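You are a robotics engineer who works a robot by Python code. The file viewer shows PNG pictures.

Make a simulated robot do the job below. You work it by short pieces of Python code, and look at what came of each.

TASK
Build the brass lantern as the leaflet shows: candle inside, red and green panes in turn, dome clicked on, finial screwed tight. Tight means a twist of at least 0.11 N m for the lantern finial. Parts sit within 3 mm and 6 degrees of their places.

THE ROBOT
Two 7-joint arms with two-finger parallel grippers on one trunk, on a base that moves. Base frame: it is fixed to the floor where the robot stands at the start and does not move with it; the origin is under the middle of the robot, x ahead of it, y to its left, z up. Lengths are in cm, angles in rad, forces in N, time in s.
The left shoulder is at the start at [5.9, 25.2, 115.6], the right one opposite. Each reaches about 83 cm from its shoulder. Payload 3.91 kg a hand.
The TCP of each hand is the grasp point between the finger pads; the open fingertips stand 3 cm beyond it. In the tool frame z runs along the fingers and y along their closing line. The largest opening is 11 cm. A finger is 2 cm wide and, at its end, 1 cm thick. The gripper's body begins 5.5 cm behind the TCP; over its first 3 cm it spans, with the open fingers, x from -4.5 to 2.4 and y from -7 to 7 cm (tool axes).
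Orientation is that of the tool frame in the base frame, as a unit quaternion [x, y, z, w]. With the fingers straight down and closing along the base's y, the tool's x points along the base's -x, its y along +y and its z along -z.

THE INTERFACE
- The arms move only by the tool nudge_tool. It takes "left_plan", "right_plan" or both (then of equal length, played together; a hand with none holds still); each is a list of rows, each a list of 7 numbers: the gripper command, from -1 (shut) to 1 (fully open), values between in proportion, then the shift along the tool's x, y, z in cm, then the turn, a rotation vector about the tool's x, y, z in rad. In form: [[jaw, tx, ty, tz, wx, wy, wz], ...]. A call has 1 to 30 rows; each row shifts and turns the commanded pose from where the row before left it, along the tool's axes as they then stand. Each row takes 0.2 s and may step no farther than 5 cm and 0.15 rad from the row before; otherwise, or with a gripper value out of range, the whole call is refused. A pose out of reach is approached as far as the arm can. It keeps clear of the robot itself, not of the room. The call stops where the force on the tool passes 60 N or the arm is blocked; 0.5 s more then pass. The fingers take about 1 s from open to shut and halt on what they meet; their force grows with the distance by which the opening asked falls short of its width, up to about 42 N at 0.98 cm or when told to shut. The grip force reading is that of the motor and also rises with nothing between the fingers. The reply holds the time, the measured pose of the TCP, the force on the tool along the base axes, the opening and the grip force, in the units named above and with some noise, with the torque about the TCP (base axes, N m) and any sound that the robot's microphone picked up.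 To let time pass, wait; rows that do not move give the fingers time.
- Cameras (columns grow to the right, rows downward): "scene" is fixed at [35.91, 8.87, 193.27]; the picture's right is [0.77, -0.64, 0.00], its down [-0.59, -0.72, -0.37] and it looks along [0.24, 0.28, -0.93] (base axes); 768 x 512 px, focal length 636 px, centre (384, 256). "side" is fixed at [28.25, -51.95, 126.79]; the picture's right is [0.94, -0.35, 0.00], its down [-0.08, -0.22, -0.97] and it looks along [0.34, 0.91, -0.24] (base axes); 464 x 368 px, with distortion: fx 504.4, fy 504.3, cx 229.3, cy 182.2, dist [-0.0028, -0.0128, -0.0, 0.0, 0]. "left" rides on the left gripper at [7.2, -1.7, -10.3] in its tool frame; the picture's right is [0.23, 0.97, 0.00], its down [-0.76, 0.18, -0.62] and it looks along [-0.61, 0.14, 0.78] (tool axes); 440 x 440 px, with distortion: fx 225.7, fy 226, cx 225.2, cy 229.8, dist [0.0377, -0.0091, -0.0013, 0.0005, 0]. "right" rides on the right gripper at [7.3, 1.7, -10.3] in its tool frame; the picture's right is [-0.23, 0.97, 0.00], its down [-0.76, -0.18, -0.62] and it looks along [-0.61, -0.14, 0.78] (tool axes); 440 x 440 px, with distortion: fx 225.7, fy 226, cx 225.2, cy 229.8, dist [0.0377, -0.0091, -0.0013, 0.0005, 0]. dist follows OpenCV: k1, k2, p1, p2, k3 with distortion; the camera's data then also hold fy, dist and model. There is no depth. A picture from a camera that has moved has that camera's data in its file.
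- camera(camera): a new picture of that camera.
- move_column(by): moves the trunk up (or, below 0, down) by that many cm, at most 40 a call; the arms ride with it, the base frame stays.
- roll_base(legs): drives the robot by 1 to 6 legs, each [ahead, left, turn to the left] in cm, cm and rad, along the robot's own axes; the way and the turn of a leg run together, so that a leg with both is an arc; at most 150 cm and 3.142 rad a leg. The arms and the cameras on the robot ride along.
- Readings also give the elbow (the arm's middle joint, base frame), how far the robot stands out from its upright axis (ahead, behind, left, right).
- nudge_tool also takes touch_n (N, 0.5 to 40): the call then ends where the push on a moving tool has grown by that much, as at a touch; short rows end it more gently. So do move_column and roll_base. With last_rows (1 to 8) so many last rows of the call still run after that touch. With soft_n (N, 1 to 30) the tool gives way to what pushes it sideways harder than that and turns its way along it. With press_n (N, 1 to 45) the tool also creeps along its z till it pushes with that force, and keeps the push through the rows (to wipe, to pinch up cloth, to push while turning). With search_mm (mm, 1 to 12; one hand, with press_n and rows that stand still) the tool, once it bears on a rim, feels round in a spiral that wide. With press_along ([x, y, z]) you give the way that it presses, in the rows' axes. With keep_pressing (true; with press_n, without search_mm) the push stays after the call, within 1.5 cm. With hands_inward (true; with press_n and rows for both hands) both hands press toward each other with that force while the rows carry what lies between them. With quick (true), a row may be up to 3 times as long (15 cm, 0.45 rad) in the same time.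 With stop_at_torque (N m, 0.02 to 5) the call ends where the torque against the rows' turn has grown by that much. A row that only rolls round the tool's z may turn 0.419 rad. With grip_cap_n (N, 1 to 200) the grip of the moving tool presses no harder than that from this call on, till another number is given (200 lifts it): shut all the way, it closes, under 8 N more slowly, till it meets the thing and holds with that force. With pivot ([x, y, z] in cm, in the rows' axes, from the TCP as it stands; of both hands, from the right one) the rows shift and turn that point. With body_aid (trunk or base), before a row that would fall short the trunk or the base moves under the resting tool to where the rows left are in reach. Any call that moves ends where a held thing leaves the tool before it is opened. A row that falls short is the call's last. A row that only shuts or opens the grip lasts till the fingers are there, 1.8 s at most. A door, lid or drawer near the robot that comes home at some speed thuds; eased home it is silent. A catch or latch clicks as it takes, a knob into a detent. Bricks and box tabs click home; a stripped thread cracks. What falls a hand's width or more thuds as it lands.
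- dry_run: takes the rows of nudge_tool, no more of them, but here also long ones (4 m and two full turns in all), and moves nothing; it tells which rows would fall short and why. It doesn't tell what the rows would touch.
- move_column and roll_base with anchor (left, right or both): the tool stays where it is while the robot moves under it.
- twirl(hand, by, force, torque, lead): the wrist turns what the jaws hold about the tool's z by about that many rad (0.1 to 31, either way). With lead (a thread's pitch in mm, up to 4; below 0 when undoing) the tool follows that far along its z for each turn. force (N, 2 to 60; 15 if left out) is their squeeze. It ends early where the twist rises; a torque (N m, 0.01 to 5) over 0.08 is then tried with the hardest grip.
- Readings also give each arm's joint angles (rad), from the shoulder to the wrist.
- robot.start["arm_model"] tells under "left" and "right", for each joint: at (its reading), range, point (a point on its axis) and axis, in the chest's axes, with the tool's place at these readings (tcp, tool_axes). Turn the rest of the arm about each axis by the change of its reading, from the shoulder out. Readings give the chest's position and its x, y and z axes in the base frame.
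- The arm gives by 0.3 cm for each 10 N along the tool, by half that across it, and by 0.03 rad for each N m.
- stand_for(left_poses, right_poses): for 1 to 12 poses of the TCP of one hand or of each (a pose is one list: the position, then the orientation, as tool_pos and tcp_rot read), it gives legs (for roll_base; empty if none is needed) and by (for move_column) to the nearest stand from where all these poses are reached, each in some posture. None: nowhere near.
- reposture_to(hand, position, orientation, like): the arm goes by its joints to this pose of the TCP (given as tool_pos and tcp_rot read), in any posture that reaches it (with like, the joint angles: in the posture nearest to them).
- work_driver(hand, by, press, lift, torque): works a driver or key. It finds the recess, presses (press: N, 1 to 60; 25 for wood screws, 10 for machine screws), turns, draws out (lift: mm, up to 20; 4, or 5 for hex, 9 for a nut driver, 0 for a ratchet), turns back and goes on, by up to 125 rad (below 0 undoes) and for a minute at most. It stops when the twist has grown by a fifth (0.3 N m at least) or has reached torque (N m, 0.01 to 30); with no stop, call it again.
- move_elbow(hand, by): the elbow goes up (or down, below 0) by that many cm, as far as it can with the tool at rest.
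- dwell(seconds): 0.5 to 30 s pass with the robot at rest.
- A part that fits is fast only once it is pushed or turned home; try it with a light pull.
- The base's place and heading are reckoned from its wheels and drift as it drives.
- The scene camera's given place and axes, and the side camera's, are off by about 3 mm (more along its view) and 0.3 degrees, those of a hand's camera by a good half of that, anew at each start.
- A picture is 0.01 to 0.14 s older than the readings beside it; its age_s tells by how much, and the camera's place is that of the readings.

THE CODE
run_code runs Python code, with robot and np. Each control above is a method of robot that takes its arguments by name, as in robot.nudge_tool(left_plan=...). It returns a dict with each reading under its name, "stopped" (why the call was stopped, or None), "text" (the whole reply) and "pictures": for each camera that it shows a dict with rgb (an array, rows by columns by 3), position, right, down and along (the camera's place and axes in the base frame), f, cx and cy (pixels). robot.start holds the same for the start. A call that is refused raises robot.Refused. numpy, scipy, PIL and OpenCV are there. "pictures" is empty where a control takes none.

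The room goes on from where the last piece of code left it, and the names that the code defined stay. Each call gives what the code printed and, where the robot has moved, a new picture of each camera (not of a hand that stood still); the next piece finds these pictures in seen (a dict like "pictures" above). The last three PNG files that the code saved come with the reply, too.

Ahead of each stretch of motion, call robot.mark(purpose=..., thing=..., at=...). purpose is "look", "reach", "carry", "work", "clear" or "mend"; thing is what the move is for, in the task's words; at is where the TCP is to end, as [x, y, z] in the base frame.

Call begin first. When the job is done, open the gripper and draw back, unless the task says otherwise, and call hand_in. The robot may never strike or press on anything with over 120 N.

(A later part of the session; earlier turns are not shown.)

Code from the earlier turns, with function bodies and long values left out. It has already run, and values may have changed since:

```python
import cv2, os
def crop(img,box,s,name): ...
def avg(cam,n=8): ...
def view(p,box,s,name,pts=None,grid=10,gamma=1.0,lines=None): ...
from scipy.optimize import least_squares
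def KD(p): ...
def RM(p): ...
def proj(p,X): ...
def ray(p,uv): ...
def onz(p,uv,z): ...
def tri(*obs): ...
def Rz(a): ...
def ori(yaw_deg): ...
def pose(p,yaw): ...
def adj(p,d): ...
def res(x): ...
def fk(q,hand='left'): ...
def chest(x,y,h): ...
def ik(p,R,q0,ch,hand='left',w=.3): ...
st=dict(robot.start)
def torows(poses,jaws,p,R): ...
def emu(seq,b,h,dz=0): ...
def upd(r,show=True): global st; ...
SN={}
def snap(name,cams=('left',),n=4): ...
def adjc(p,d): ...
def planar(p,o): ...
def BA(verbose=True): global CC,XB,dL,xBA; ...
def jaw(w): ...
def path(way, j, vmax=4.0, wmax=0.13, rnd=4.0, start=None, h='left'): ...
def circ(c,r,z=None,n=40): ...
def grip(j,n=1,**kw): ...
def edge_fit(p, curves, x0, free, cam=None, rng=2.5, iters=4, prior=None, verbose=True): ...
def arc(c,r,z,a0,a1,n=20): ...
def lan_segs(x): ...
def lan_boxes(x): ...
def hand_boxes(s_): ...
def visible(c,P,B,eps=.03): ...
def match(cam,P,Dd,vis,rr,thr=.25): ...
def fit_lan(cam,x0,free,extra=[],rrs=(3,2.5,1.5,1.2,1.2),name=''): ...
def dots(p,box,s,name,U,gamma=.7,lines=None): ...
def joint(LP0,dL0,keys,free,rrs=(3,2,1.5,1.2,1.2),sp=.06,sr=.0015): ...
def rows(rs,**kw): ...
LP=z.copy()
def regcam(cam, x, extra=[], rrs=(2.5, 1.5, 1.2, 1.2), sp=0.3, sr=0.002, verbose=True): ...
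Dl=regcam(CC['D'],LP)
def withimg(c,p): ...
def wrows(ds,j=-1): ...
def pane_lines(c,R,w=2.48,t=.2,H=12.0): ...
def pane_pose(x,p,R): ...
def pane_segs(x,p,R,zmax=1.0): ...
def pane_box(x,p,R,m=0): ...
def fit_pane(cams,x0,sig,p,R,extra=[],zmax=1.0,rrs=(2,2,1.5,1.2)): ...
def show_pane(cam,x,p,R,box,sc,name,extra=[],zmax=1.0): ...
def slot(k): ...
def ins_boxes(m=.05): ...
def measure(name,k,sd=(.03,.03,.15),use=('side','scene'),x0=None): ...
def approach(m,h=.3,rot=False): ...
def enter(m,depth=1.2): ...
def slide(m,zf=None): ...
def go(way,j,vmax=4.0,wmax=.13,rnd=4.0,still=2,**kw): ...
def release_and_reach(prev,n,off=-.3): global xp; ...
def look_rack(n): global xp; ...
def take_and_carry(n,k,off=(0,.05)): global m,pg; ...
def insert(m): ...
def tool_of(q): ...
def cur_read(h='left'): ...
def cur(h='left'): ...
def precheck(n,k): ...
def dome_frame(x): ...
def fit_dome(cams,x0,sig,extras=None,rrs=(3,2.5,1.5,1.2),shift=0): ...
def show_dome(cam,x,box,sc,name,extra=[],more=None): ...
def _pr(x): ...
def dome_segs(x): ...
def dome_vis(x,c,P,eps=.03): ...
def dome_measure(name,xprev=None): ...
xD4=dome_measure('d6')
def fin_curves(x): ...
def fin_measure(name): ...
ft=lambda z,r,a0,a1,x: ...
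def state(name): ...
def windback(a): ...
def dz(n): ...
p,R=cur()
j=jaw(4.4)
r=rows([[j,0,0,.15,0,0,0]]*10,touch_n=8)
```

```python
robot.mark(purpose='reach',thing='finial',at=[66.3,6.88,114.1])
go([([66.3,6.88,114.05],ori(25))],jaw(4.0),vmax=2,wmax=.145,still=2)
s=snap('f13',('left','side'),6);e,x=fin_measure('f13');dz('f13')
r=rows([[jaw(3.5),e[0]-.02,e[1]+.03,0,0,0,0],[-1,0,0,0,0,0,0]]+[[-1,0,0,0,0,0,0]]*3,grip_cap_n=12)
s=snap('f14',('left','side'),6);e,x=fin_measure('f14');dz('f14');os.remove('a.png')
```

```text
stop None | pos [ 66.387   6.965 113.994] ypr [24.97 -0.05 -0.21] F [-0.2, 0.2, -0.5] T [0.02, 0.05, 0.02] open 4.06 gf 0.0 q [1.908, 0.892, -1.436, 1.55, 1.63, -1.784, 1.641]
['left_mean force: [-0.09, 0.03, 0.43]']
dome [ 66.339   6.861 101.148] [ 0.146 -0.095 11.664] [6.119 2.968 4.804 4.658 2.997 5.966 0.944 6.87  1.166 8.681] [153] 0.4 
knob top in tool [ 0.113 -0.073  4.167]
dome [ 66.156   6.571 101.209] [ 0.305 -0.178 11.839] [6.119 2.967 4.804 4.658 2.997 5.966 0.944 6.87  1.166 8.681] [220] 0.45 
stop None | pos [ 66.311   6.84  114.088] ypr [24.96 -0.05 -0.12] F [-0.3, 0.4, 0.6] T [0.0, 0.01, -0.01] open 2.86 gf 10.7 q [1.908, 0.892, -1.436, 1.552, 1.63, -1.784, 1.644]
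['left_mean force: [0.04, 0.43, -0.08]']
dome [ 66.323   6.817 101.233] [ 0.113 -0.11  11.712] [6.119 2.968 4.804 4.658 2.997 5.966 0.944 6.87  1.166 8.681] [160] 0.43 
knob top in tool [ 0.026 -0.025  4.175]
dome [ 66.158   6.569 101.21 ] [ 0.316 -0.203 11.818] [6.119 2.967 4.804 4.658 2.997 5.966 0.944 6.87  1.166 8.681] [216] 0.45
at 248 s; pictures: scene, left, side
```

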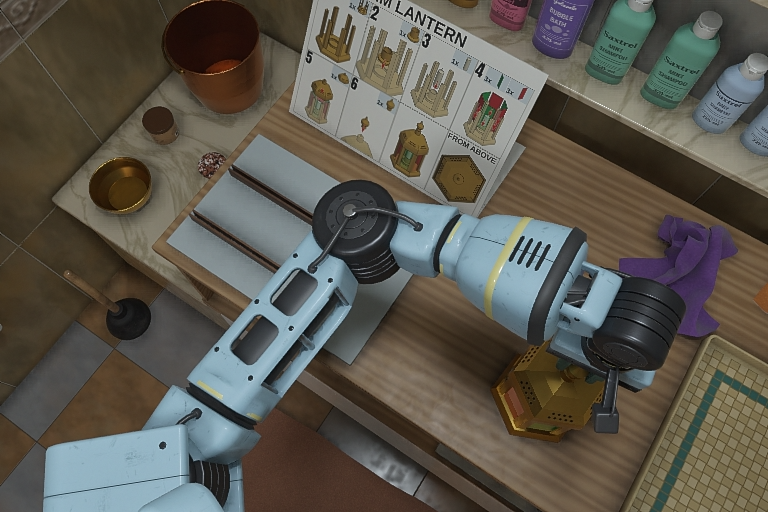

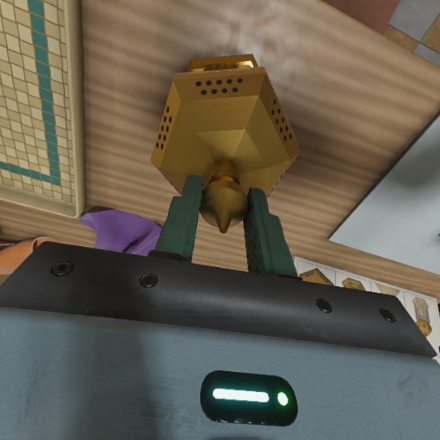

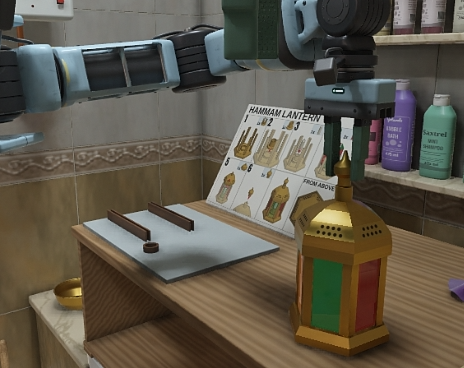

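```python
p,R=cur();robot.mark(purpose='work',thing='finial',at=list(p))
rs=[[-1,0,0,.08,0,0,.05]]+[[-1,0,0,.1*.1/6.28,0,0,.1]]*29
r=rows(rs,stop_at_torque=.14)
s=snap('f15',('left','side','scene'),6);e,x=fin_measure('f15');dz('f15');state('f15');os.remove('a.png');view(s['side'],(330,140,358,194),16,'b.png',grid=2,gamma=.6)
```

```text
stop None | pos [ 66.178   6.779 113.96 ] ypr [-144.27    0.21    0.05] F [0.8, 1.0, 0.7] T [-0.01, -0.01, 0.04] open 2.86 gf 10.1 q [1.89, 0.89, -1.403, 1.557, 1.614, -1.801, -1.306]
['heard: pop']
dome [ 66.182   6.811 101.141] [ 0.189 -0.115 11.507] [6.119 2.968 4.804 4.658 2.997 5.966 0.944 6.87  1.166 8.681] [129] 0.45 
knob top in tool [-0.025 -0.014  4.138]
dome [ 66.123   6.591 101.128] [ 0.124 -0.269 11.509] [6.119 2.967 4.804 4.658 2.997 5.966 0.944 6.87  1.166 8.681] [227] 0.46 
f15 base {'cx': 66.286, 'cy': 6.744, 'th': 11.731} 147 0.2
dome [ 66.114   6.599 101.133] [ 0.252 -0.239 11.573] [6.119 2.967 4.804 4.658 2.997 5.966 0.944 6.87  1.166 8.681] [227] 0.44
at 254 s; pictures: scene, left, side, b.png
```

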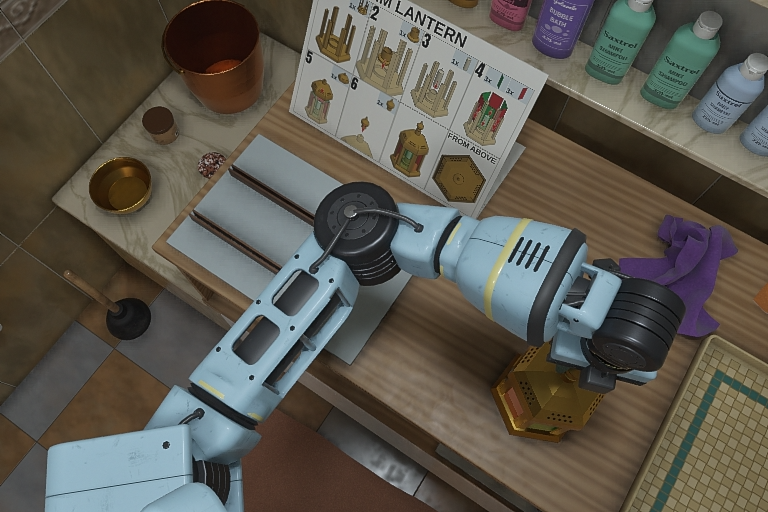

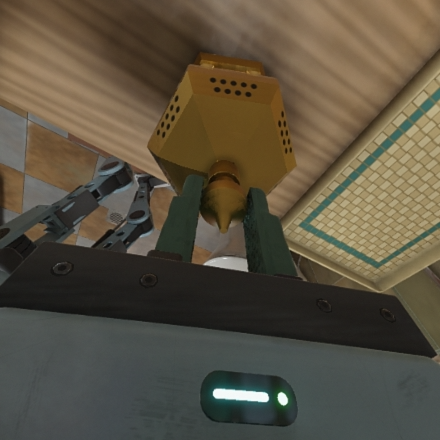

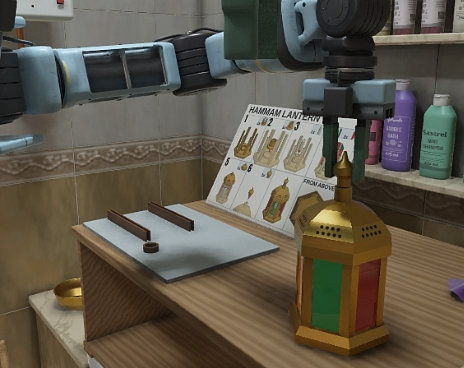

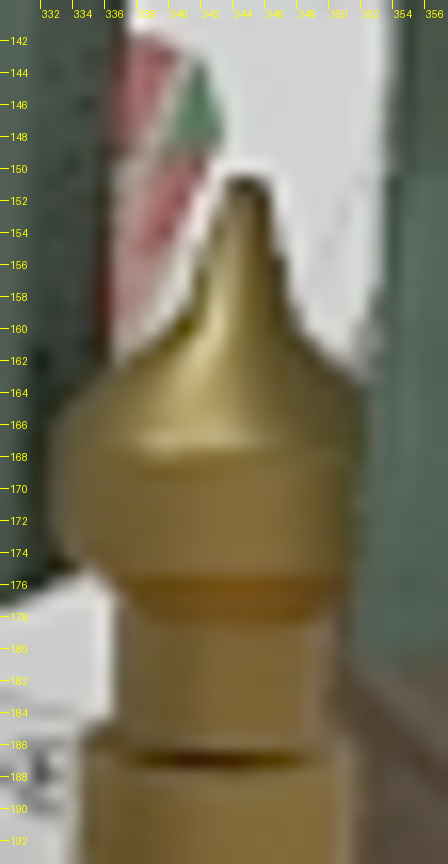

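```python
def fin_z(n,verbose=False):
    s=SN[n];c=withimg(Dl,s['side']);ax=np.r_[LP[:2],0];v=ax-c['position'];v[2]=0;v/=np.linalg.norm(v);u=np.array([v[1],-v[0],0])
    hb=hand_boxes(s['st']);pp,RR=tool_of(s['left']);w=s['st']['left_opening']/2
    hb=[(pp,RR,[-1.2,w-.1,-6],[1.2,w+1.7,3.3]),(pp,RR,[-1.2,-w-1.7,-6],[1.2,-w+.1,3.3])]
    def segs(x):
        P=[];Dd=[]
        for sg in (1,-1):
            for (r0,z0),(r1,z1),m_ in [((1.4,2.72),(.5,3.6),8),((.95,1.27),(1.35,1.65),4),((1.48,1.8),(1.48,2.6),4),((.88,.3),(.88,1.1),4),((.42,3.8),(.22,4.8),6)]:
                a=ax+u*(sg*r0+x[0])+[0,0,x[1]+z0];b=ax+u*(sg*r1+x[0])+[0,0,x[1]+z1]
                for f in np.linspace(0,1,m_):P.append(a+f*(b-a));Dd.append((b-a)/np.linalg.norm(b-a))
        return np.array(P),np.array(Dd)
    x=np.array([0,109.9])
    for rr in (2.5,1.5,1.2):
        P,Dd=segs(x);ii,T,N=match(c,P,Dd,visible(c['position'],P,hb),rr)
        x=least_squares(lambda x:((proj(c,segs(x)[0][ii])-T)*N).sum(1)/.4,x,loss='soft_l1').x
    return x,len(ii)
for n in ('f6','f9','f10','f11','d8','d9','d12','d13','d14','f13','f14','f15'):
    import io,contextlib
    with contextlib.redirect_stdout(io.StringIO()): zd=dz(n)[2]
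    x,k_=fin_z(n);print(n,x,k_,'gap',round(x[1]-zd-8.68,3))
r=upd(robot.dwell(seconds=.5));print(r['text'])
```

```text
f6 [  0.013 110.201] 38 gap 0.318
f9 [ -0.119 110.022] 28 gap 0.174
f10 [ -0.016 109.997] 40 gap 0.163
f11 [ -0.025 109.999] 31 gap 0.141
d8 [ -0.041 109.985] 33 gap 0.156
d9 [ -0.065 109.936] 30 gap 0.141
d12 [ -0.071 109.966] 30 gap 0.156
d13 [ -0.025 109.95 ] 42 gap 0.129
d14 [ -0.025 109.959] 41 gap 0.142
f13 [ -0.014 110.004] 40 gap 0.115
f14 [ -0.025 110.023] 33 gap 0.133
f15 [ -0.101 109.897] 30 gap 0.089
stop None | pos [ 66.182   6.778 113.964] ypr [-144.21    0.18    0.06] F [0.6, 0.2, -0.3] T [0.01, 0.01, -0.02] open 2.86 gf 10.5 q [1.89, 0.892, -1.403, 1.557, 1.616, -1.801, -1.306]
t: 255.0
left_tool_pos: [66.14, 6.94, 114.07]
left_tcp_rot: [0.951, 0.308, 0.003, 0.001]
left_contact_force: [0.6, 0.2, -0.3]
left_mean force: [0.8, 0.19, 0.15]
left_wrist_torque: [0.01, 0.01, -0.02]
left_opening: 2.86
left_grip_force: 10.5
left_joint angles: [1.89, 0.892, -1.403, 1.557, 1.616, -1.801, -1.306]
left_elbow: [52.77, 33.57, 126.05]
right_tool_pos: [43.78, -15.63, 129.74]
right_tcp_rot: [0.265, 0.964, 0.001, 0.002]
right_contact_force: [0.5, 0.7, -0.3]
right_mean force: [0.16, -0.39, -0.18]
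right_wrist_torque: [-0.03, 0.03, 0.0]
right_opening: 11.0
right_grip_force: 0.0
right_joint angles: [2.149, 0.054, -1.23, 1.274, -1.328, 1.993, -1.81]
right_elbow: [22.25, -33.36, 135.68]
trunk travel left (down, up): [-48.8, 2.6]
robot x, y, heading: [5.68, 4.83, -0.534]
stands out: [57.0, 28.0, 56.4, 31.8]
chest position: [6.11, 4.23, 123.91]
chest axes: [[0.8351, -0.4968, -0.2364], [0.5113, 0.8594, 0.0], [0.2031, -0.1208, 0.9717]]
at 255 s; pictures: scene, side
```

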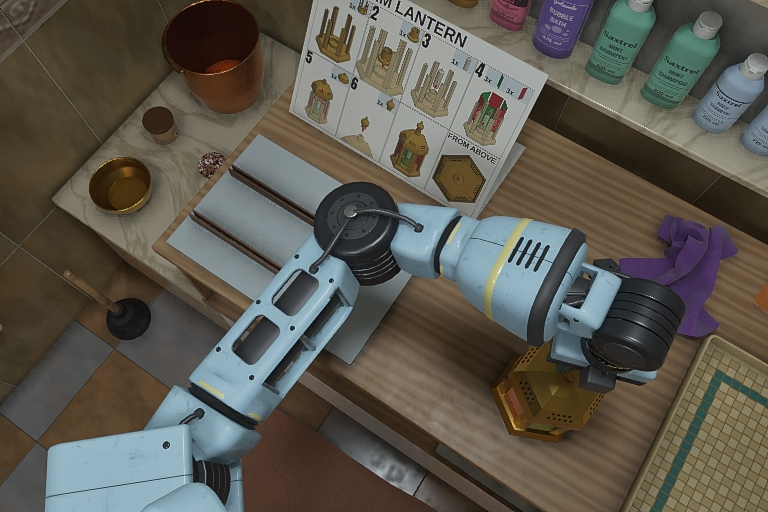

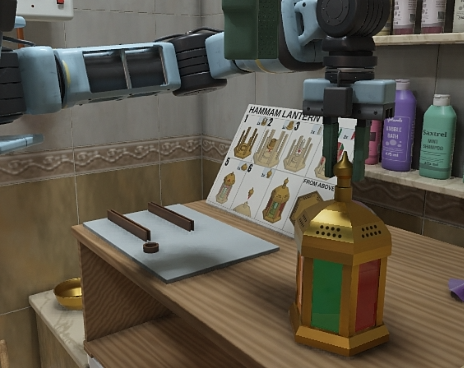

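```python
def light_stroke(tag,back=3.0):
    global e,x,r
    r=windback(back)
    s=snap(tag+'a',('left','side'),6);e,x=fin_measure(tag+'a');dz(tag+'a')
    r=rows([[jaw(3.4),e[0]-.01,e[1]+.02,0,0,0,0],[-1,0,0,0,0,0,0]],grip_cap_n=6)
    r=rows([[-1,0,0,.1*.09/6.28,0,0,.1]]*30,stop_at_torque=.05)
    s=snap(tag,('left','side','scene'),6);state(tag);zd=dz(tag)[2];print('gap',fin_z(tag)[0][1]-zd-8.68);view(s['side'],(330,140,358,194),16,'b.png',grid=2,gamma=.6);os.remove('a.png')
light_stroke('f16')
```

```text
stop None | pos [ 66.338   6.938 113.85 ] ypr [28.06 -0.07  0.22] F [0.0, -0.9, 0.1] T [0.03, 0.0, 0.03] open 3.8 gf 0.0 q [1.906, 0.888, -1.443, 1.548, 1.634, -1.784, 1.696]
['heard: snap']
dome [ 66.288   6.876 101.057] [ 0.172 -0.1   11.489] [6.119 2.968 4.804 4.658 2.997 5.966 0.944 6.87  1.166 8.681] [153] 0.44 
knob top in tool [ 0.104 -0.063  4.113]
dome [ 66.123   6.591 101.129] [ 0.167 -0.256 11.462] [6.119 2.967 4.804 4.658 2.997 5.966 0.944 6.87  1.166 8.681] [225] 0.45 
stop None | pos [ 66.28    6.745 113.871] ypr [27.64 -0.07  0.27] F [-0.3, 0.5, 0.1] T [-0.04, 0.02, 0.02] open 2.88 gf 5.5 q [1.906, 0.888, -1.442, 1.548, 1.634, -1.784, 1.691]
stop stopped in row 22 (left hand): the torque grew by the amount asked; the commanded pose is now the measured one | pos [ 66.076   6.655 113.929] ypr [-86.76  -0.12  -0.02] F [0.9, -1.2, -0.6] T [-0.01, -0.01, -0.06] open 2.89 gf 5.3 q [1.887, 0.89, -1.408, 1.553, 1.621, -1.796, -0.305]
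['stopped in row 22 (left hand): the torque grew by the amount asked; the commanded pose is now the measured one']
f16 base {'cx': 66.292, 'cy': 6.743, 'th': 11.652} 150 0.19
dome [ 66.121   6.609 101.125] [ 0.147 -0.287 11.58 ] [6.119 2.967 4.804 4.658 2.997 5.966 0.944 6.87  1.166 8.681] [214] 0.43 
dome [ 66.126   6.592 101.124] [ 0.082 -0.294 11.493] [6.119 2.968 4.804 4.658 2.997 5.966 0.944 6.87  1.166 8.681] [219] 0.44 
gap 0.025042434529872537
at 265 s; pictures: scene, left, side, b.png
```

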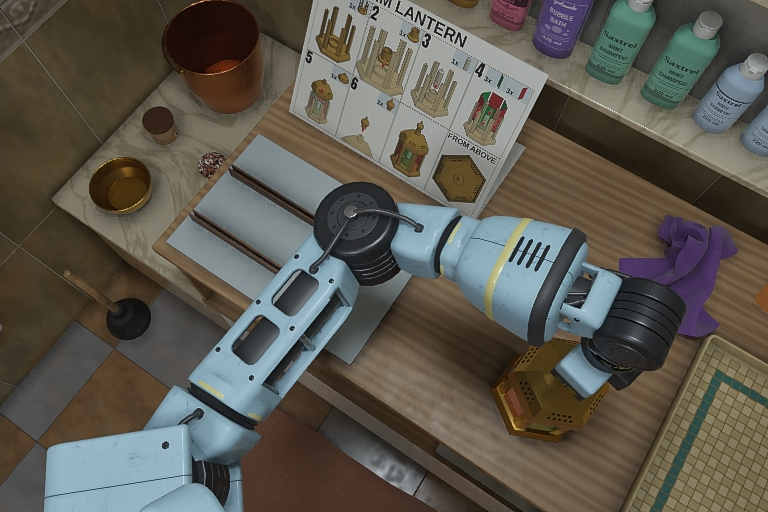

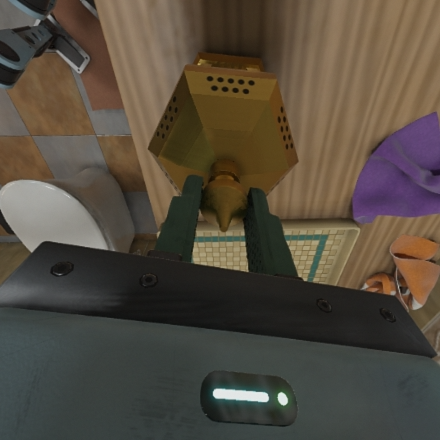

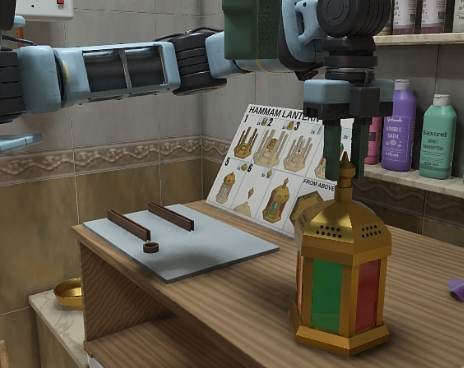

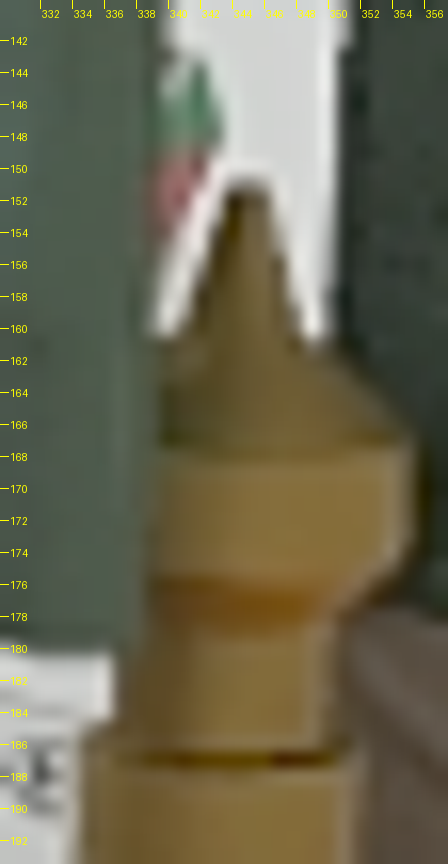

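```python
def reclick(tag):
    global r
    p,R=cur();robot.mark(purpose='mend',thing='dome',at=[66.28,6.86,110.5]);j=jaw(4.4)
    rows([[j,0,0,0,0,0,0]])
    go([([66.28,6.86,111.1],ori(-48.3))],j,vmax=1.5,wmax=.145,still=0)
    r=rows([[j,0,0,.15,0,0,0]]*10,touch_n=8)
    snap(tag,('left','side'),6);return dz(tag)
xx=reclick('d16')
```

```text
stop None | pos [ 66.07    6.863 113.779] ypr [-86.45  -0.13  -0.1 ] F [0.0, 0.0, 0.9] T [0.01, 0.0, -0.01] open 4.41 gf 0.1 q [1.887, 0.892, -1.407, 1.555, 1.621, -1.796, -0.298]
['left_mean force: [-0.19, 0.08, 0.31]']
stop None | pos [ 66.473   6.967 111.232] ypr [-48.24  -0.07  -0.06] F [-0.9, 0.1, 0.1] T [0.0, -0.01, 0.0] open 4.41 gf 0.1 q [1.848, 0.904, -1.435, 1.569, 1.597, -1.738, 0.363]
stop stopped in row 9 (left hand): the force on the tool changed by as much as was asked; the commanded pose now lies on the row's line, as far along as the tool got | pos [ 66.428   6.674 110.381] ypr [-48.48  -0.15  -0.11] F [-1.3, -1.2, 1.4] T [-0.01, 0.03, -0.02] open 4.41 gf 0.3 q [1.833, 0.904, -1.435, 1.571, 1.588, -1.726, 0.361]
["stopped in row 9 (left hand): the force on the tool changed by as much as was asked; the commanded pose now lies on the row's line, as far along as the tool got"]
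dome [ 66.125   6.592 101.127] [ 0.127 -0.305 11.485] [6.119 2.968 4.804 4.658 2.997 5.966 0.944 6.87  1.166 8.681] [187] 0.44
at 269 s; pictures: scene, left, side
```

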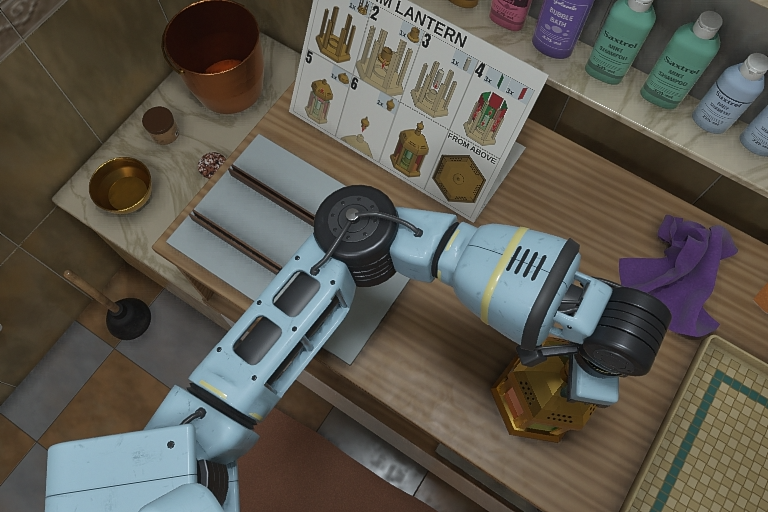

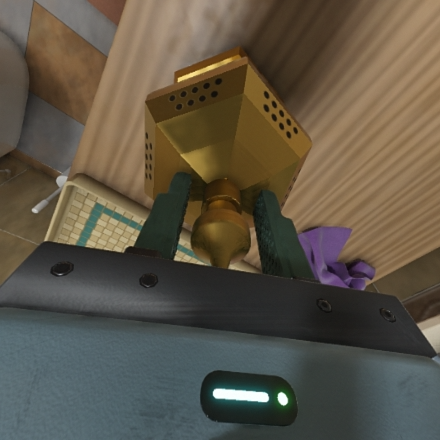

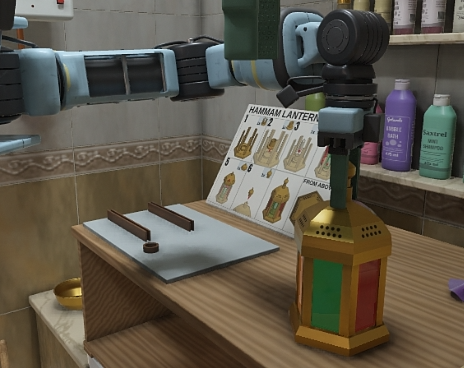

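```python
robot.mark(purpose='reach',thing='finial',at=[66.25,6.85,113.95])
go([([66.25,6.85,113.95],ori(-48.3))],jaw(4.0),vmax=2,still=2)
s=snap('f17',('left','side'),6);e,x=fin_measure('f17');dz('f17')
r=rows([[jaw(3.5),e[0]-.01,e[1]+.02,0,0,0,0],[-1,0,0,0,0,0,0]]+[[-1,0,0,0,0,0,0]]*3,grip_cap_n=18)
p,R=cur();robot.mark(purpose='work',thing='finial',at=list(p))
r=rows([[-1,0,0,.05,0,0,.03]]*2+[[-1,0,0,0,0,0,.04]]*28,stop_at_torque=.16)
s=snap('f18',('left','side','scene'),6);state('f18');zd=dz('f18')[2];print('gap',fin_z('f18')[0][1]-zd-8.68);view(s['side'],(330,140,358,194),16,'b.png',grid=2,gamma=.6);os.remove('a.png')
```

```text
stop None | pos [ 66.247   7.012 113.931] ypr [-48.44  -0.05   0.32] F [0.0, 0.4, 0.7] T [-0.01, -0.06, 0.01] open 4.12 gf 0.0 q [1.885, 0.895, -1.403, 1.56, 1.614, -1.801, 0.368]
['left_mean force: [0.23, -0.25, 0.55]']
dome [ 66.278   6.844 101.045] [ 0.148 -0.187 11.411] [6.119 2.967 4.804 4.658 2.997 5.966 0.944 6.87  1.166 8.681] [178] 0.46 
knob top in tool [-0.14  -0.148  4.206]
dome [ 66.122   6.591 101.129] [ 0.144 -0.274 11.48 ] [6.119 2.967 4.804 4.658 2.997 5.966 0.944 6.87  1.166 8.681] [219] 0.45 
stop None | pos [ 66.358   6.903 113.959] ypr [-48.32  -0.03   0.36] F [-0.1, 0.6, 0.5] T [-0.01, 0.0, -0.03] open 2.88 gf 15.7 q [1.883, 0.888, -1.403, 1.555, 1.613, -1.801, 0.368]
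['left_mean force: [0.03, 0.34, 0.21]']
stop stopped in row 7 (left hand): the torque grew by the amount asked; the commanded pose is now the measured one | pos [ 66.324   6.907 113.995] ypr [-59.65   0.22   0.29] F [0.3, -0.5, 0.7] T [0.04, 0.01, -0.13] open 2.88 gf 15.7 q [1.876, 0.885, -1.391, 1.552, 1.607, -1.81, 0.171]
['stopped in row 7 (left hand): the torque grew by the amount asked; the commanded pose is now the measured one']
f18 base {'cx': 66.297, 'cy': 6.742, 'th': 11.597} 143 0.21
dome [ 66.128   6.621 101.12 ] [ 0.164 -0.298 11.573] [6.119 2.967 4.804 4.658 2.997 5.966 0.944 6.87  1.166 8.681] [218] 0.46 
dome [ 66.124   6.593 101.128] [ 0.109 -0.312 11.496] [6.119 2.967 4.804 4.658 2.997 5.966 0.944 6.87  1.166 8.681] [220] 0.46 
gap 0.0631473280450976
at 275 s; pictures: scene, left, side, b.png
```

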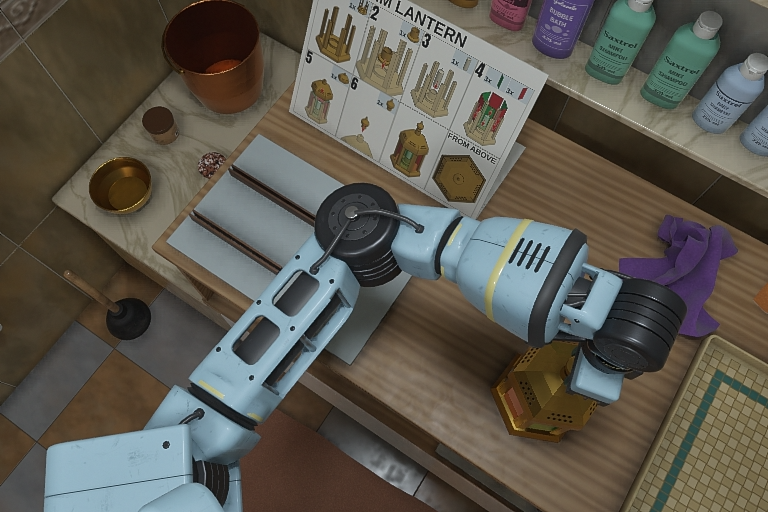

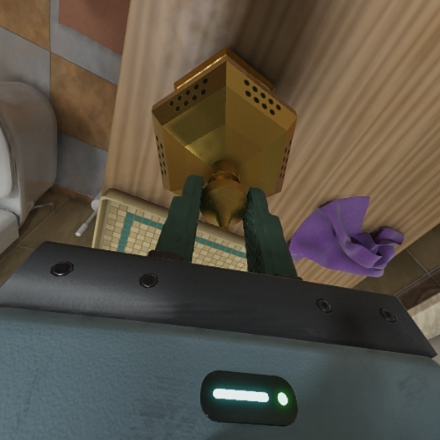

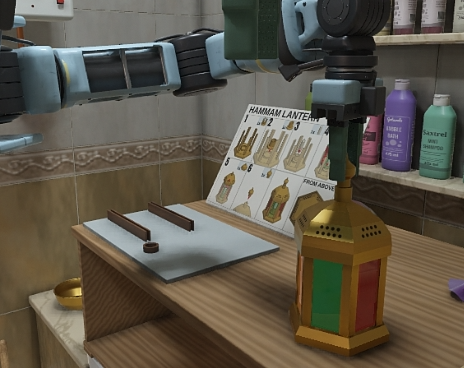

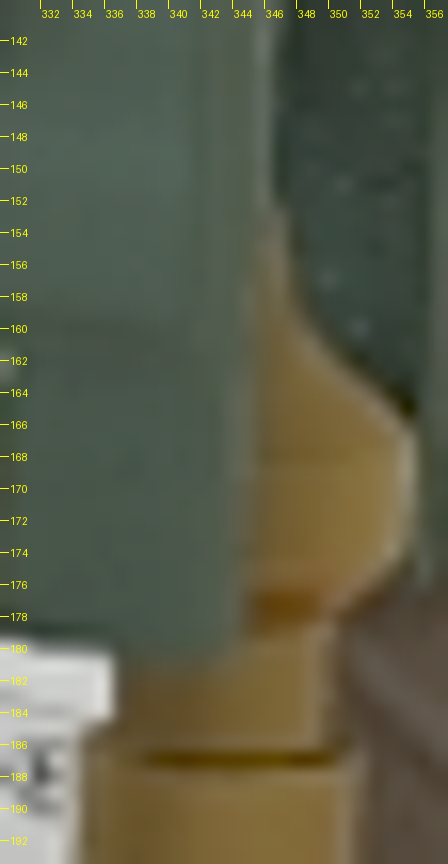

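```python
r=rows([[-1,0,0,0,0,0,.02]]*2+[[-1,0,0,0,0,0,0]]*2)
T=[st['left_wrist_torque'][2]]
for i in range(3):
    r=upd(robot.dwell(seconds=.5),show=False);T.append(st['left_wrist_torque'][2]);print(r.get('heard'))
print(T)
s=snap('f19',('left','side','scene'),6);state('f19');
```

```text
stop None | pos [ 66.255   6.771 113.953] ypr [-61.24   0.3    0.22] F [-0.3, -0.3, 0.0] T [0.01, 0.0, 0.16] open 2.88 gf 15.7 q [1.874, 0.885, -1.389, 1.552, 1.607, -1.812, 0.141]
['left_mean force: [-0.43, -0.31, 0.22]']
None
None
None
[0.16, 0.14, 0.14, 0.17]
f19 base {'cx': 66.287, 'cy': 6.744, 'th': 11.72} 149 0.2
dome [ 66.112   6.6   101.131] [ 0.215 -0.256 11.557] [6.119 2.967 4.804 4.658 2.997 5.966 0.944 6.87  1.166 8.681] [217] 0.43
at 278 s; pictures: scene, side
```

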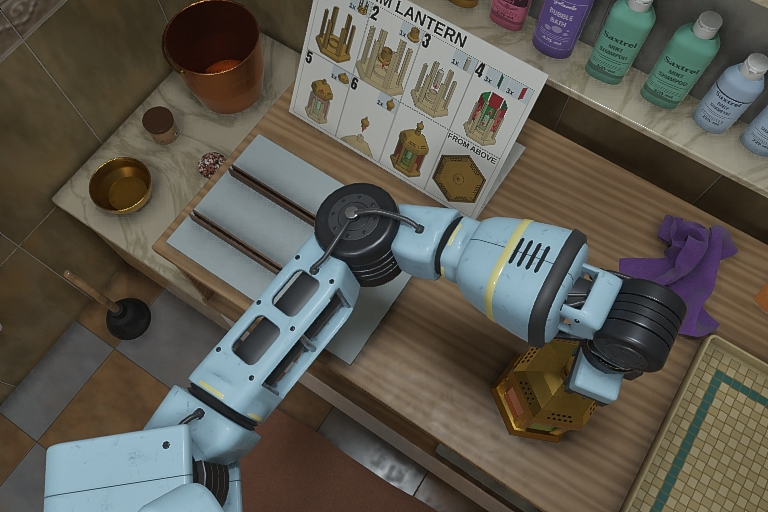

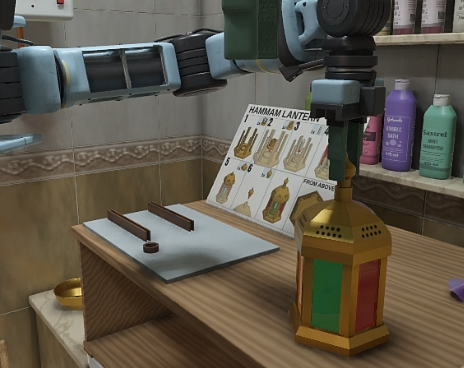

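```python
r=rows([[-1,0,0,0,0,0,.02]]*2+[[-1,0,0,0,0,0,0]]*2)
p,R=cur();robot.mark(purpose='work',thing='dome',at=list(p))
r=rows([[-1,0,0,-.09,0,0,0]]*3+[[-1,0,0,0,0,0,0]]*4)
s=snap('f20',('left','side','scene'),6);state('f20');dz('f20');
```

```text
stop None | pos [ 66.161   6.843 113.979] ypr [-63.46   0.35   0.27] F [-0.6, -0.3, 0.6] T [-0.01, 0.02, 0.22] open 2.88 gf 15.6 q [1.873, 0.885, -1.388, 1.552, 1.606, -1.812, 0.103]
['left_mean force: [-0.04, -0.49, -0.23]']
stop None | pos [ 66.236   6.828 114.132] ypr [-63.86   0.25   0.31] F [-0.1, 0.4, -2.3] T [0.01, -0.02, 0.0] open 2.88 gf 16.1 q [1.876, 0.883, -1.386, 1.55, 1.607, -1.815, 0.096]
['left_mean force: [-0.21, 0.0, -2.34]', 'heard: pop']
f20 base {'cx': 66.305, 'cy': 6.739, 'th': 11.514} 145 0.2
dome [ 66.144   6.587 101.32 ] [ 0.266 -0.289 11.206] [6.119 2.968 4.804 4.658 2.997 5.966 0.944 6.87  1.166 8.681] [210] 0.43 
dome [ 66.146   6.579 101.319] [ 0.216 -0.293 11.172] [6.119 2.967 4.804 4.658 2.997 5.966 0.944 6.87  1.166 8.681] [209] 0.45
at 280 s; pictures: scene, side
```

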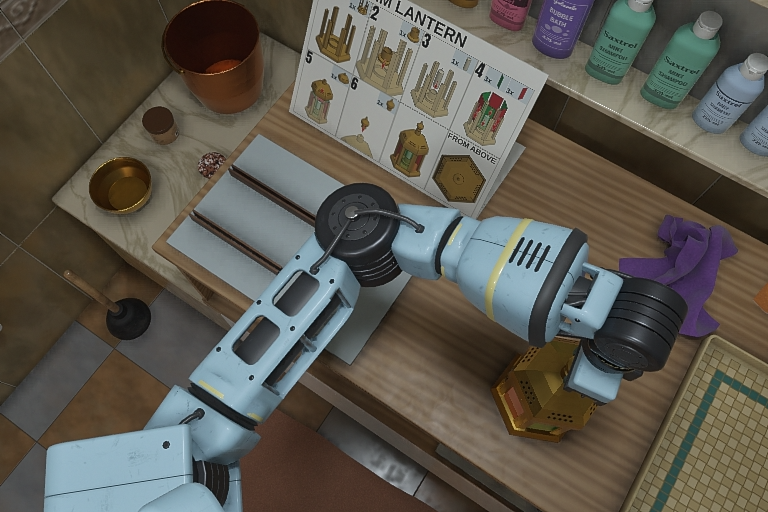

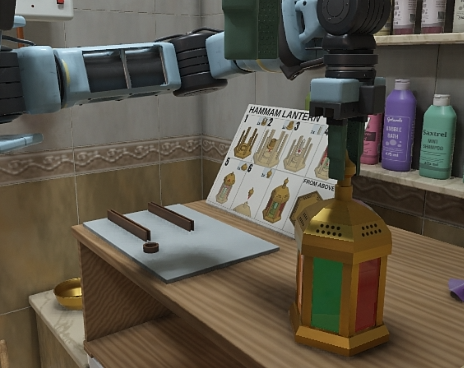

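```python
p,R=cur();robot.mark(purpose='mend',thing='dome',at=[p[0],p[1],114])
rs=wrows([[0,0,d] for d in (.4,.7,.8,.6,.3)]+[[0,0,0]]*3)
for q in rs[:4]:q[6]=-.0022
r=rows(rs)
p1,_=cur();x0=xD4.copy();x0[2]=101.3+p1[2]-p[2]
xx=dome_measure('d17',x0);os.remove('a.png');os.remove('b.png')
d=LP[:2]-xx[:2];assert np.abs(d).max()<.35 and abs(np.degrees(xx[5]-LP[2]))<.7
r=rows(wrows([[d[0],d[1],-.45],[0,0,-.5],[0,0,-.5],[0,0,-.35]]+[[0,0,-.15]]*13),touch_n=8)
snap('d18',('left','side'),6);dz('d18');
```

```text
stop None | pos [ 66.265   6.854 116.941] ypr [-63.37   0.23   0.17] F [0.4, -0.1, -3.1] T [-0.02, -0.03, -0.01] open 2.88 gf 16.1 q [1.918, 0.866, -1.361, 1.517, 1.627, -1.873, 0.098]
['left_mean force: [-0.16, 0.16, -2.31]']
reg [ 0.048 -0.154  0.001] [-0.023 -0.009 -0.003] 48 0.11
reg [-0.013  0.003 -0.013] [-0.001 -0.002  0.002] 195 0.21
dome [ 66.287   6.679 104.107] [-0.098 -0.293 11.542] [6.119 2.967 4.804 4.658 2.997 5.966 0.944 6.87  1.165 8.681] [181, 219, 158] 0.49 [-0.009  0.026 -0.004  0.008  0.012  0.015 -0.02   0.003  0.002]
offset [ 0.04  -0.042] bottom z 104.10665764736812 yaw -0.17279657239955218
stop stopped in row 16 (left hand): the force on the tool changed by as much as was asked; the commanded pose now lies on the row's line, as far along as the tool got | pos [ 66.274   6.924 113.914] ypr [-63.31   0.37   0.2 ] F [0.3, 0.3, -2.7] T [-0.03, 0.01, 0.02] open 2.88 gf 15.8 q [1.861, 0.885, -1.367, 1.553, 1.597, -1.822, 0.106]
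["stopped in row 16 (left hand): the force on the tool changed by as much as was asked; the commanded pose now lies on the row's line, as far along as the tool got"]
dome [ 66.123   6.594 101.14 ] [ 0.063 -0.306 11.552] [6.119 2.968 4.804 4.658 2.997 5.966 0.944 6.87  1.166 8.681] [218] 0.45
at 286 s; pictures: scene, side
```

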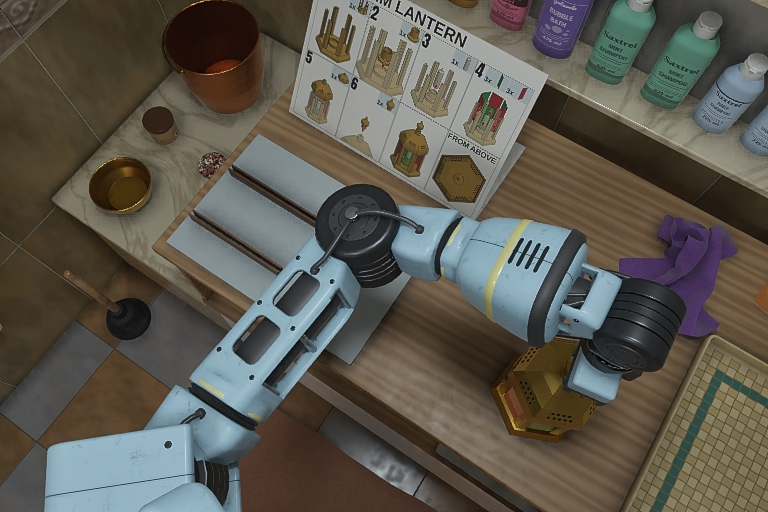

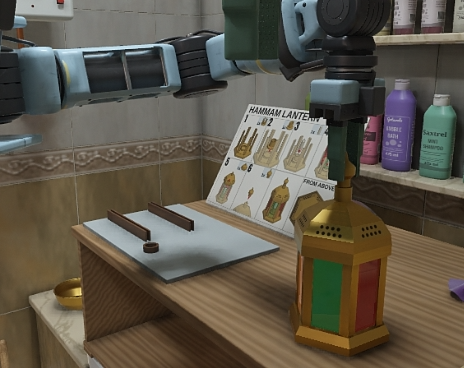

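```python
xx=reclick('d19')
```

```text
stop None | pos [ 66.277   6.932 113.916] ypr [-63.3    0.35   0.21] F [0.3, 0.7, 0.0] T [0.01, 0.01, 0.01] open 4.38 gf 0.1 q [1.859, 0.885, -1.367, 1.553, 1.597, -1.82, 0.105]
['left_mean force: [0.03, 0.11, -0.67]']
stop None | pos [ 66.261   6.758 111.117] ypr [-48.41  -0.38   0.12] F [0.3, -0.1, -0.3] T [-0.01, 0.03, 0.0] open 4.38 gf 0.0 q [1.803, 0.901, -1.372, 1.581, 1.567, -1.765, 0.372]
stop stopped in row 9 (left hand): the force on the tool changed by as much as was asked; the commanded pose now lies on the row's line, as far along as the tool got | pos [ 66.243   6.738 110.6  ] ypr [-48.51  -0.47   0.49] F [0.5, 0.7, 0.1] T [0.02, 0.0, -0.03] open 4.38 gf 1.0 q [1.791, 0.902, -1.372, 1.588, 1.553, -1.754, 0.374]
['heard: snap', "stopped in row 9 (left hand): the force on the tool changed by as much as was asked; the commanded pose now lies on the row's line, as far along as the tool got"]
dome [ 66.158   6.572 101.207] [ 0.299 -0.246 11.756] [6.119 2.968 4.804 4.658 2.997 5.966 0.944 6.87  1.166 8.681] [183] 0.45
at 290 s; pictures: scene, left, side
```

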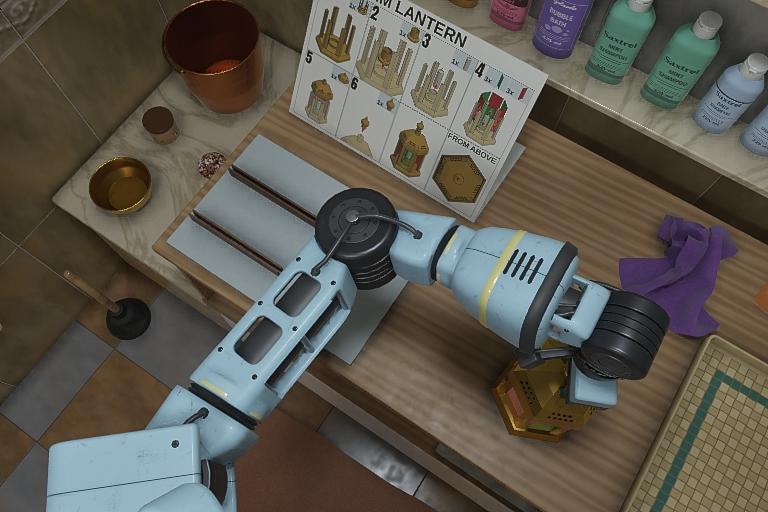

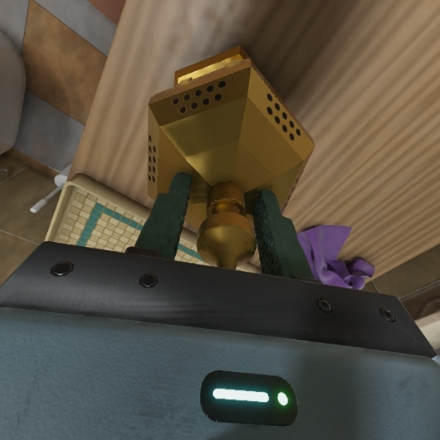

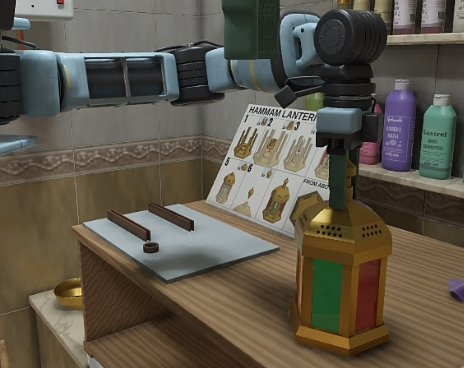

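```python
p,R=cur();robot.mark(purpose='clear',thing='lantern',at=[54,22,123])
go([([p[0],p[1],122.5],R),([54,22,123],ori(-48))],jaw(8),rnd=2.5,still=2)
s=snap('end',('left','side','scene'),8);state('end');zd=dz('end')[2];print('gap',fin_z('end'),fin_z('end')[0][1]-zd-8.68)
view(s['side'],(275,135,405,365),4.5,'a.png',gamma=.75);view(s['scene'],(480,320,630,455),6,'b.png',gamma=.8);view(s['left'],(150,90,330,270),5,'c.png',gamma=.8)
```

```text
stop None | pos [ 54.152  22.05  123.018] ypr [-47.93   0.32  -0.56] F [1.0, 0.1, 1.2] T [0.0, 0.03, 0.0] open 7.97 gf 0.0 q [2.269, 1.358, -1.477, 2.049, 1.946, -2.002, 0.48]
['left_mean force: [-0.35, -0.06, 0.28]']
end base {'cx': 66.302, 'cy': 6.742, 'th': 11.565} 145 0.2
dome [ 66.154   6.552 101.215] [ 0.267 -0.237 11.661] [6.119 2.967 4.804 4.658 2.997 5.966 0.944 6.87  1.166 8.681] [226] 0.39 
dome [ 66.16    6.568 101.21 ] [ 0.276 -0.227 11.693] [6.119 2.967 4.804 4.658 2.997 5.966 0.944 6.87  1.166 8.681] [226] 0.34 
gap (array([  0.006, 109.916]), 47) 0.026212313278968224
at 292 s; pictures: scene, left, side, a.png, b.png, c.png
```

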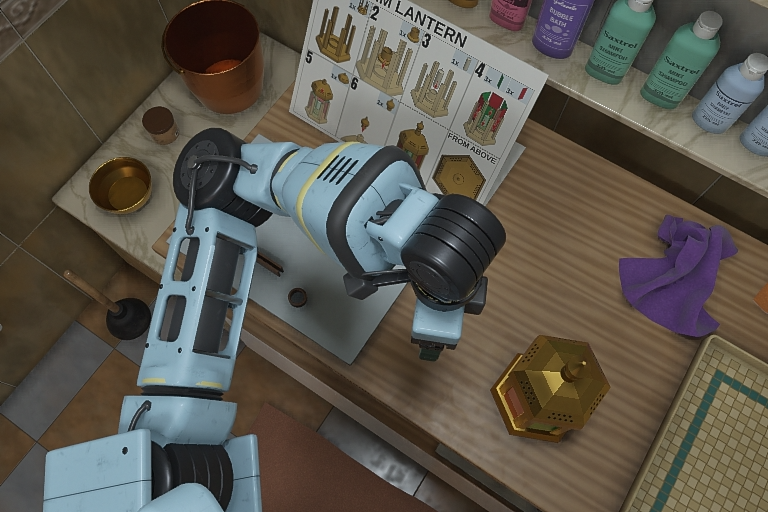

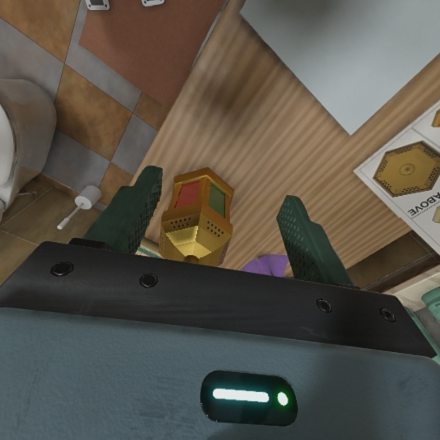

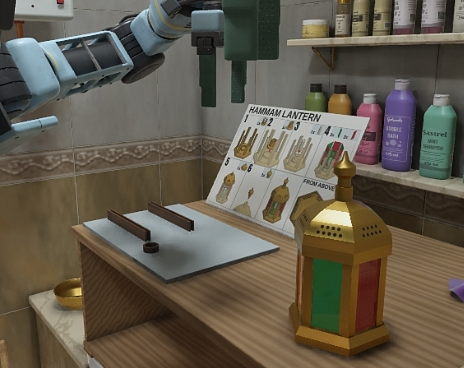

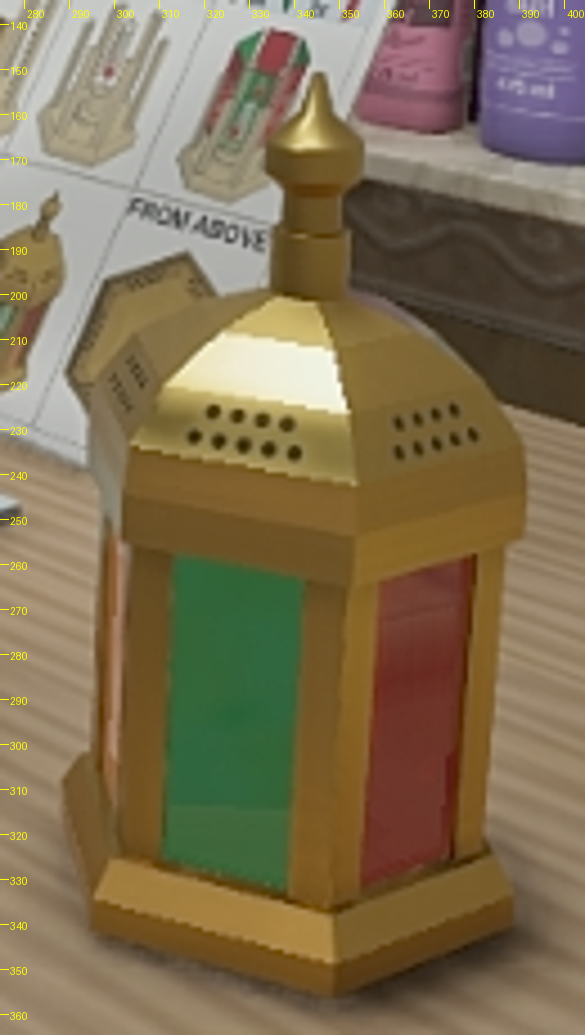

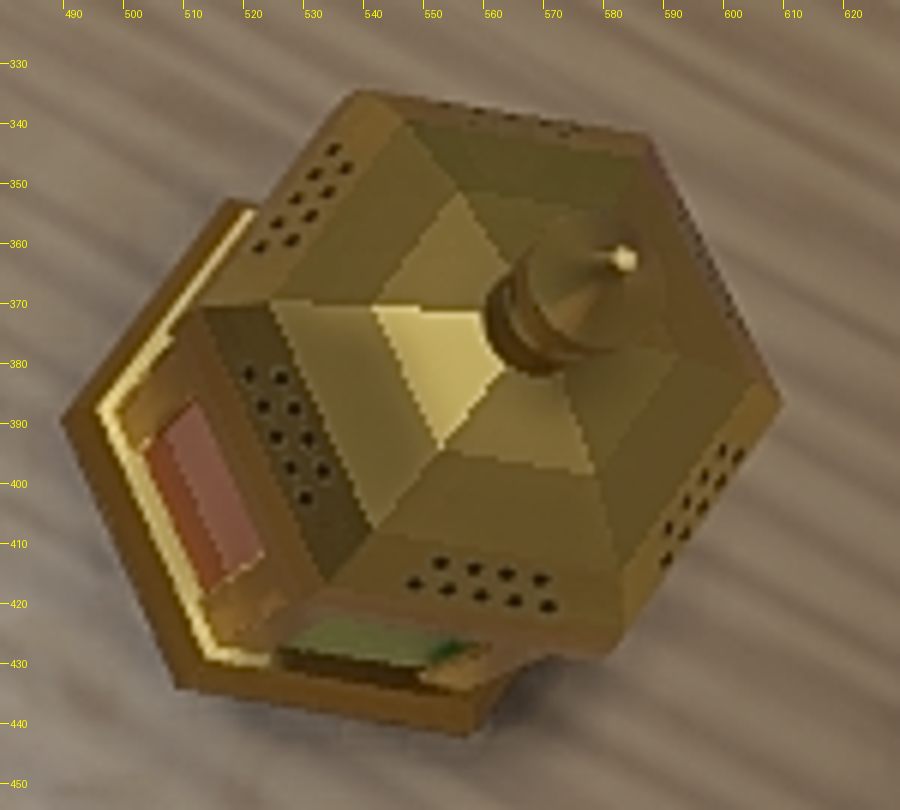

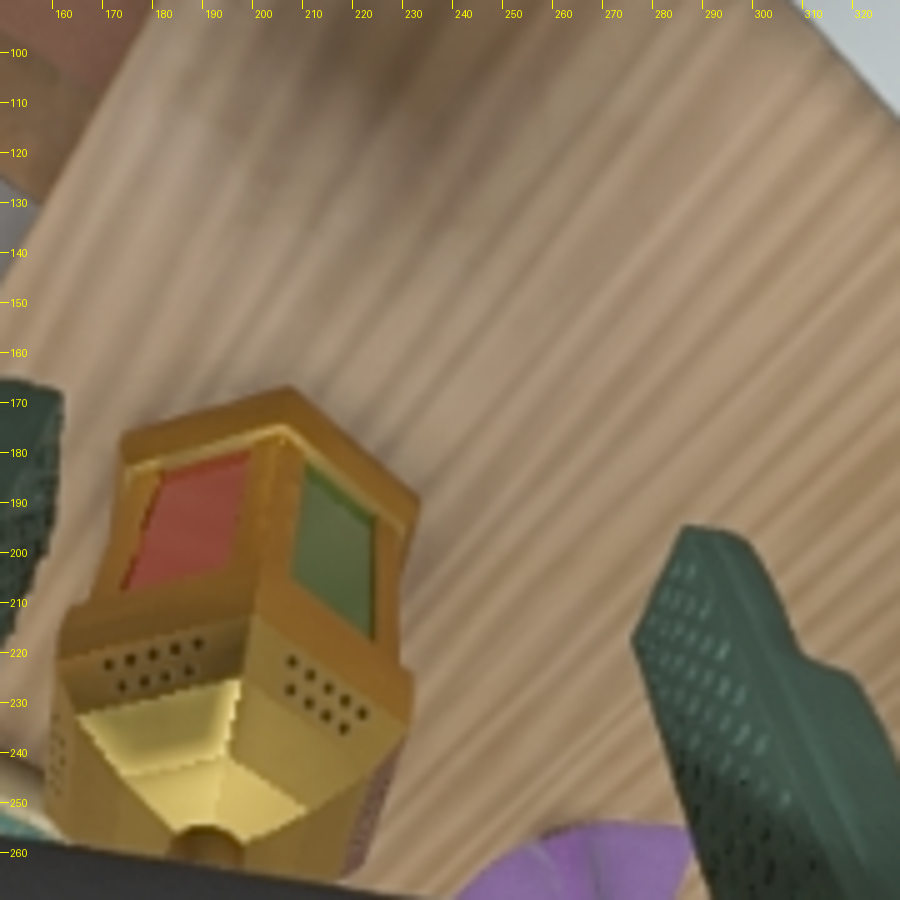

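Request:
hand_in()

```text
Handed in.
```

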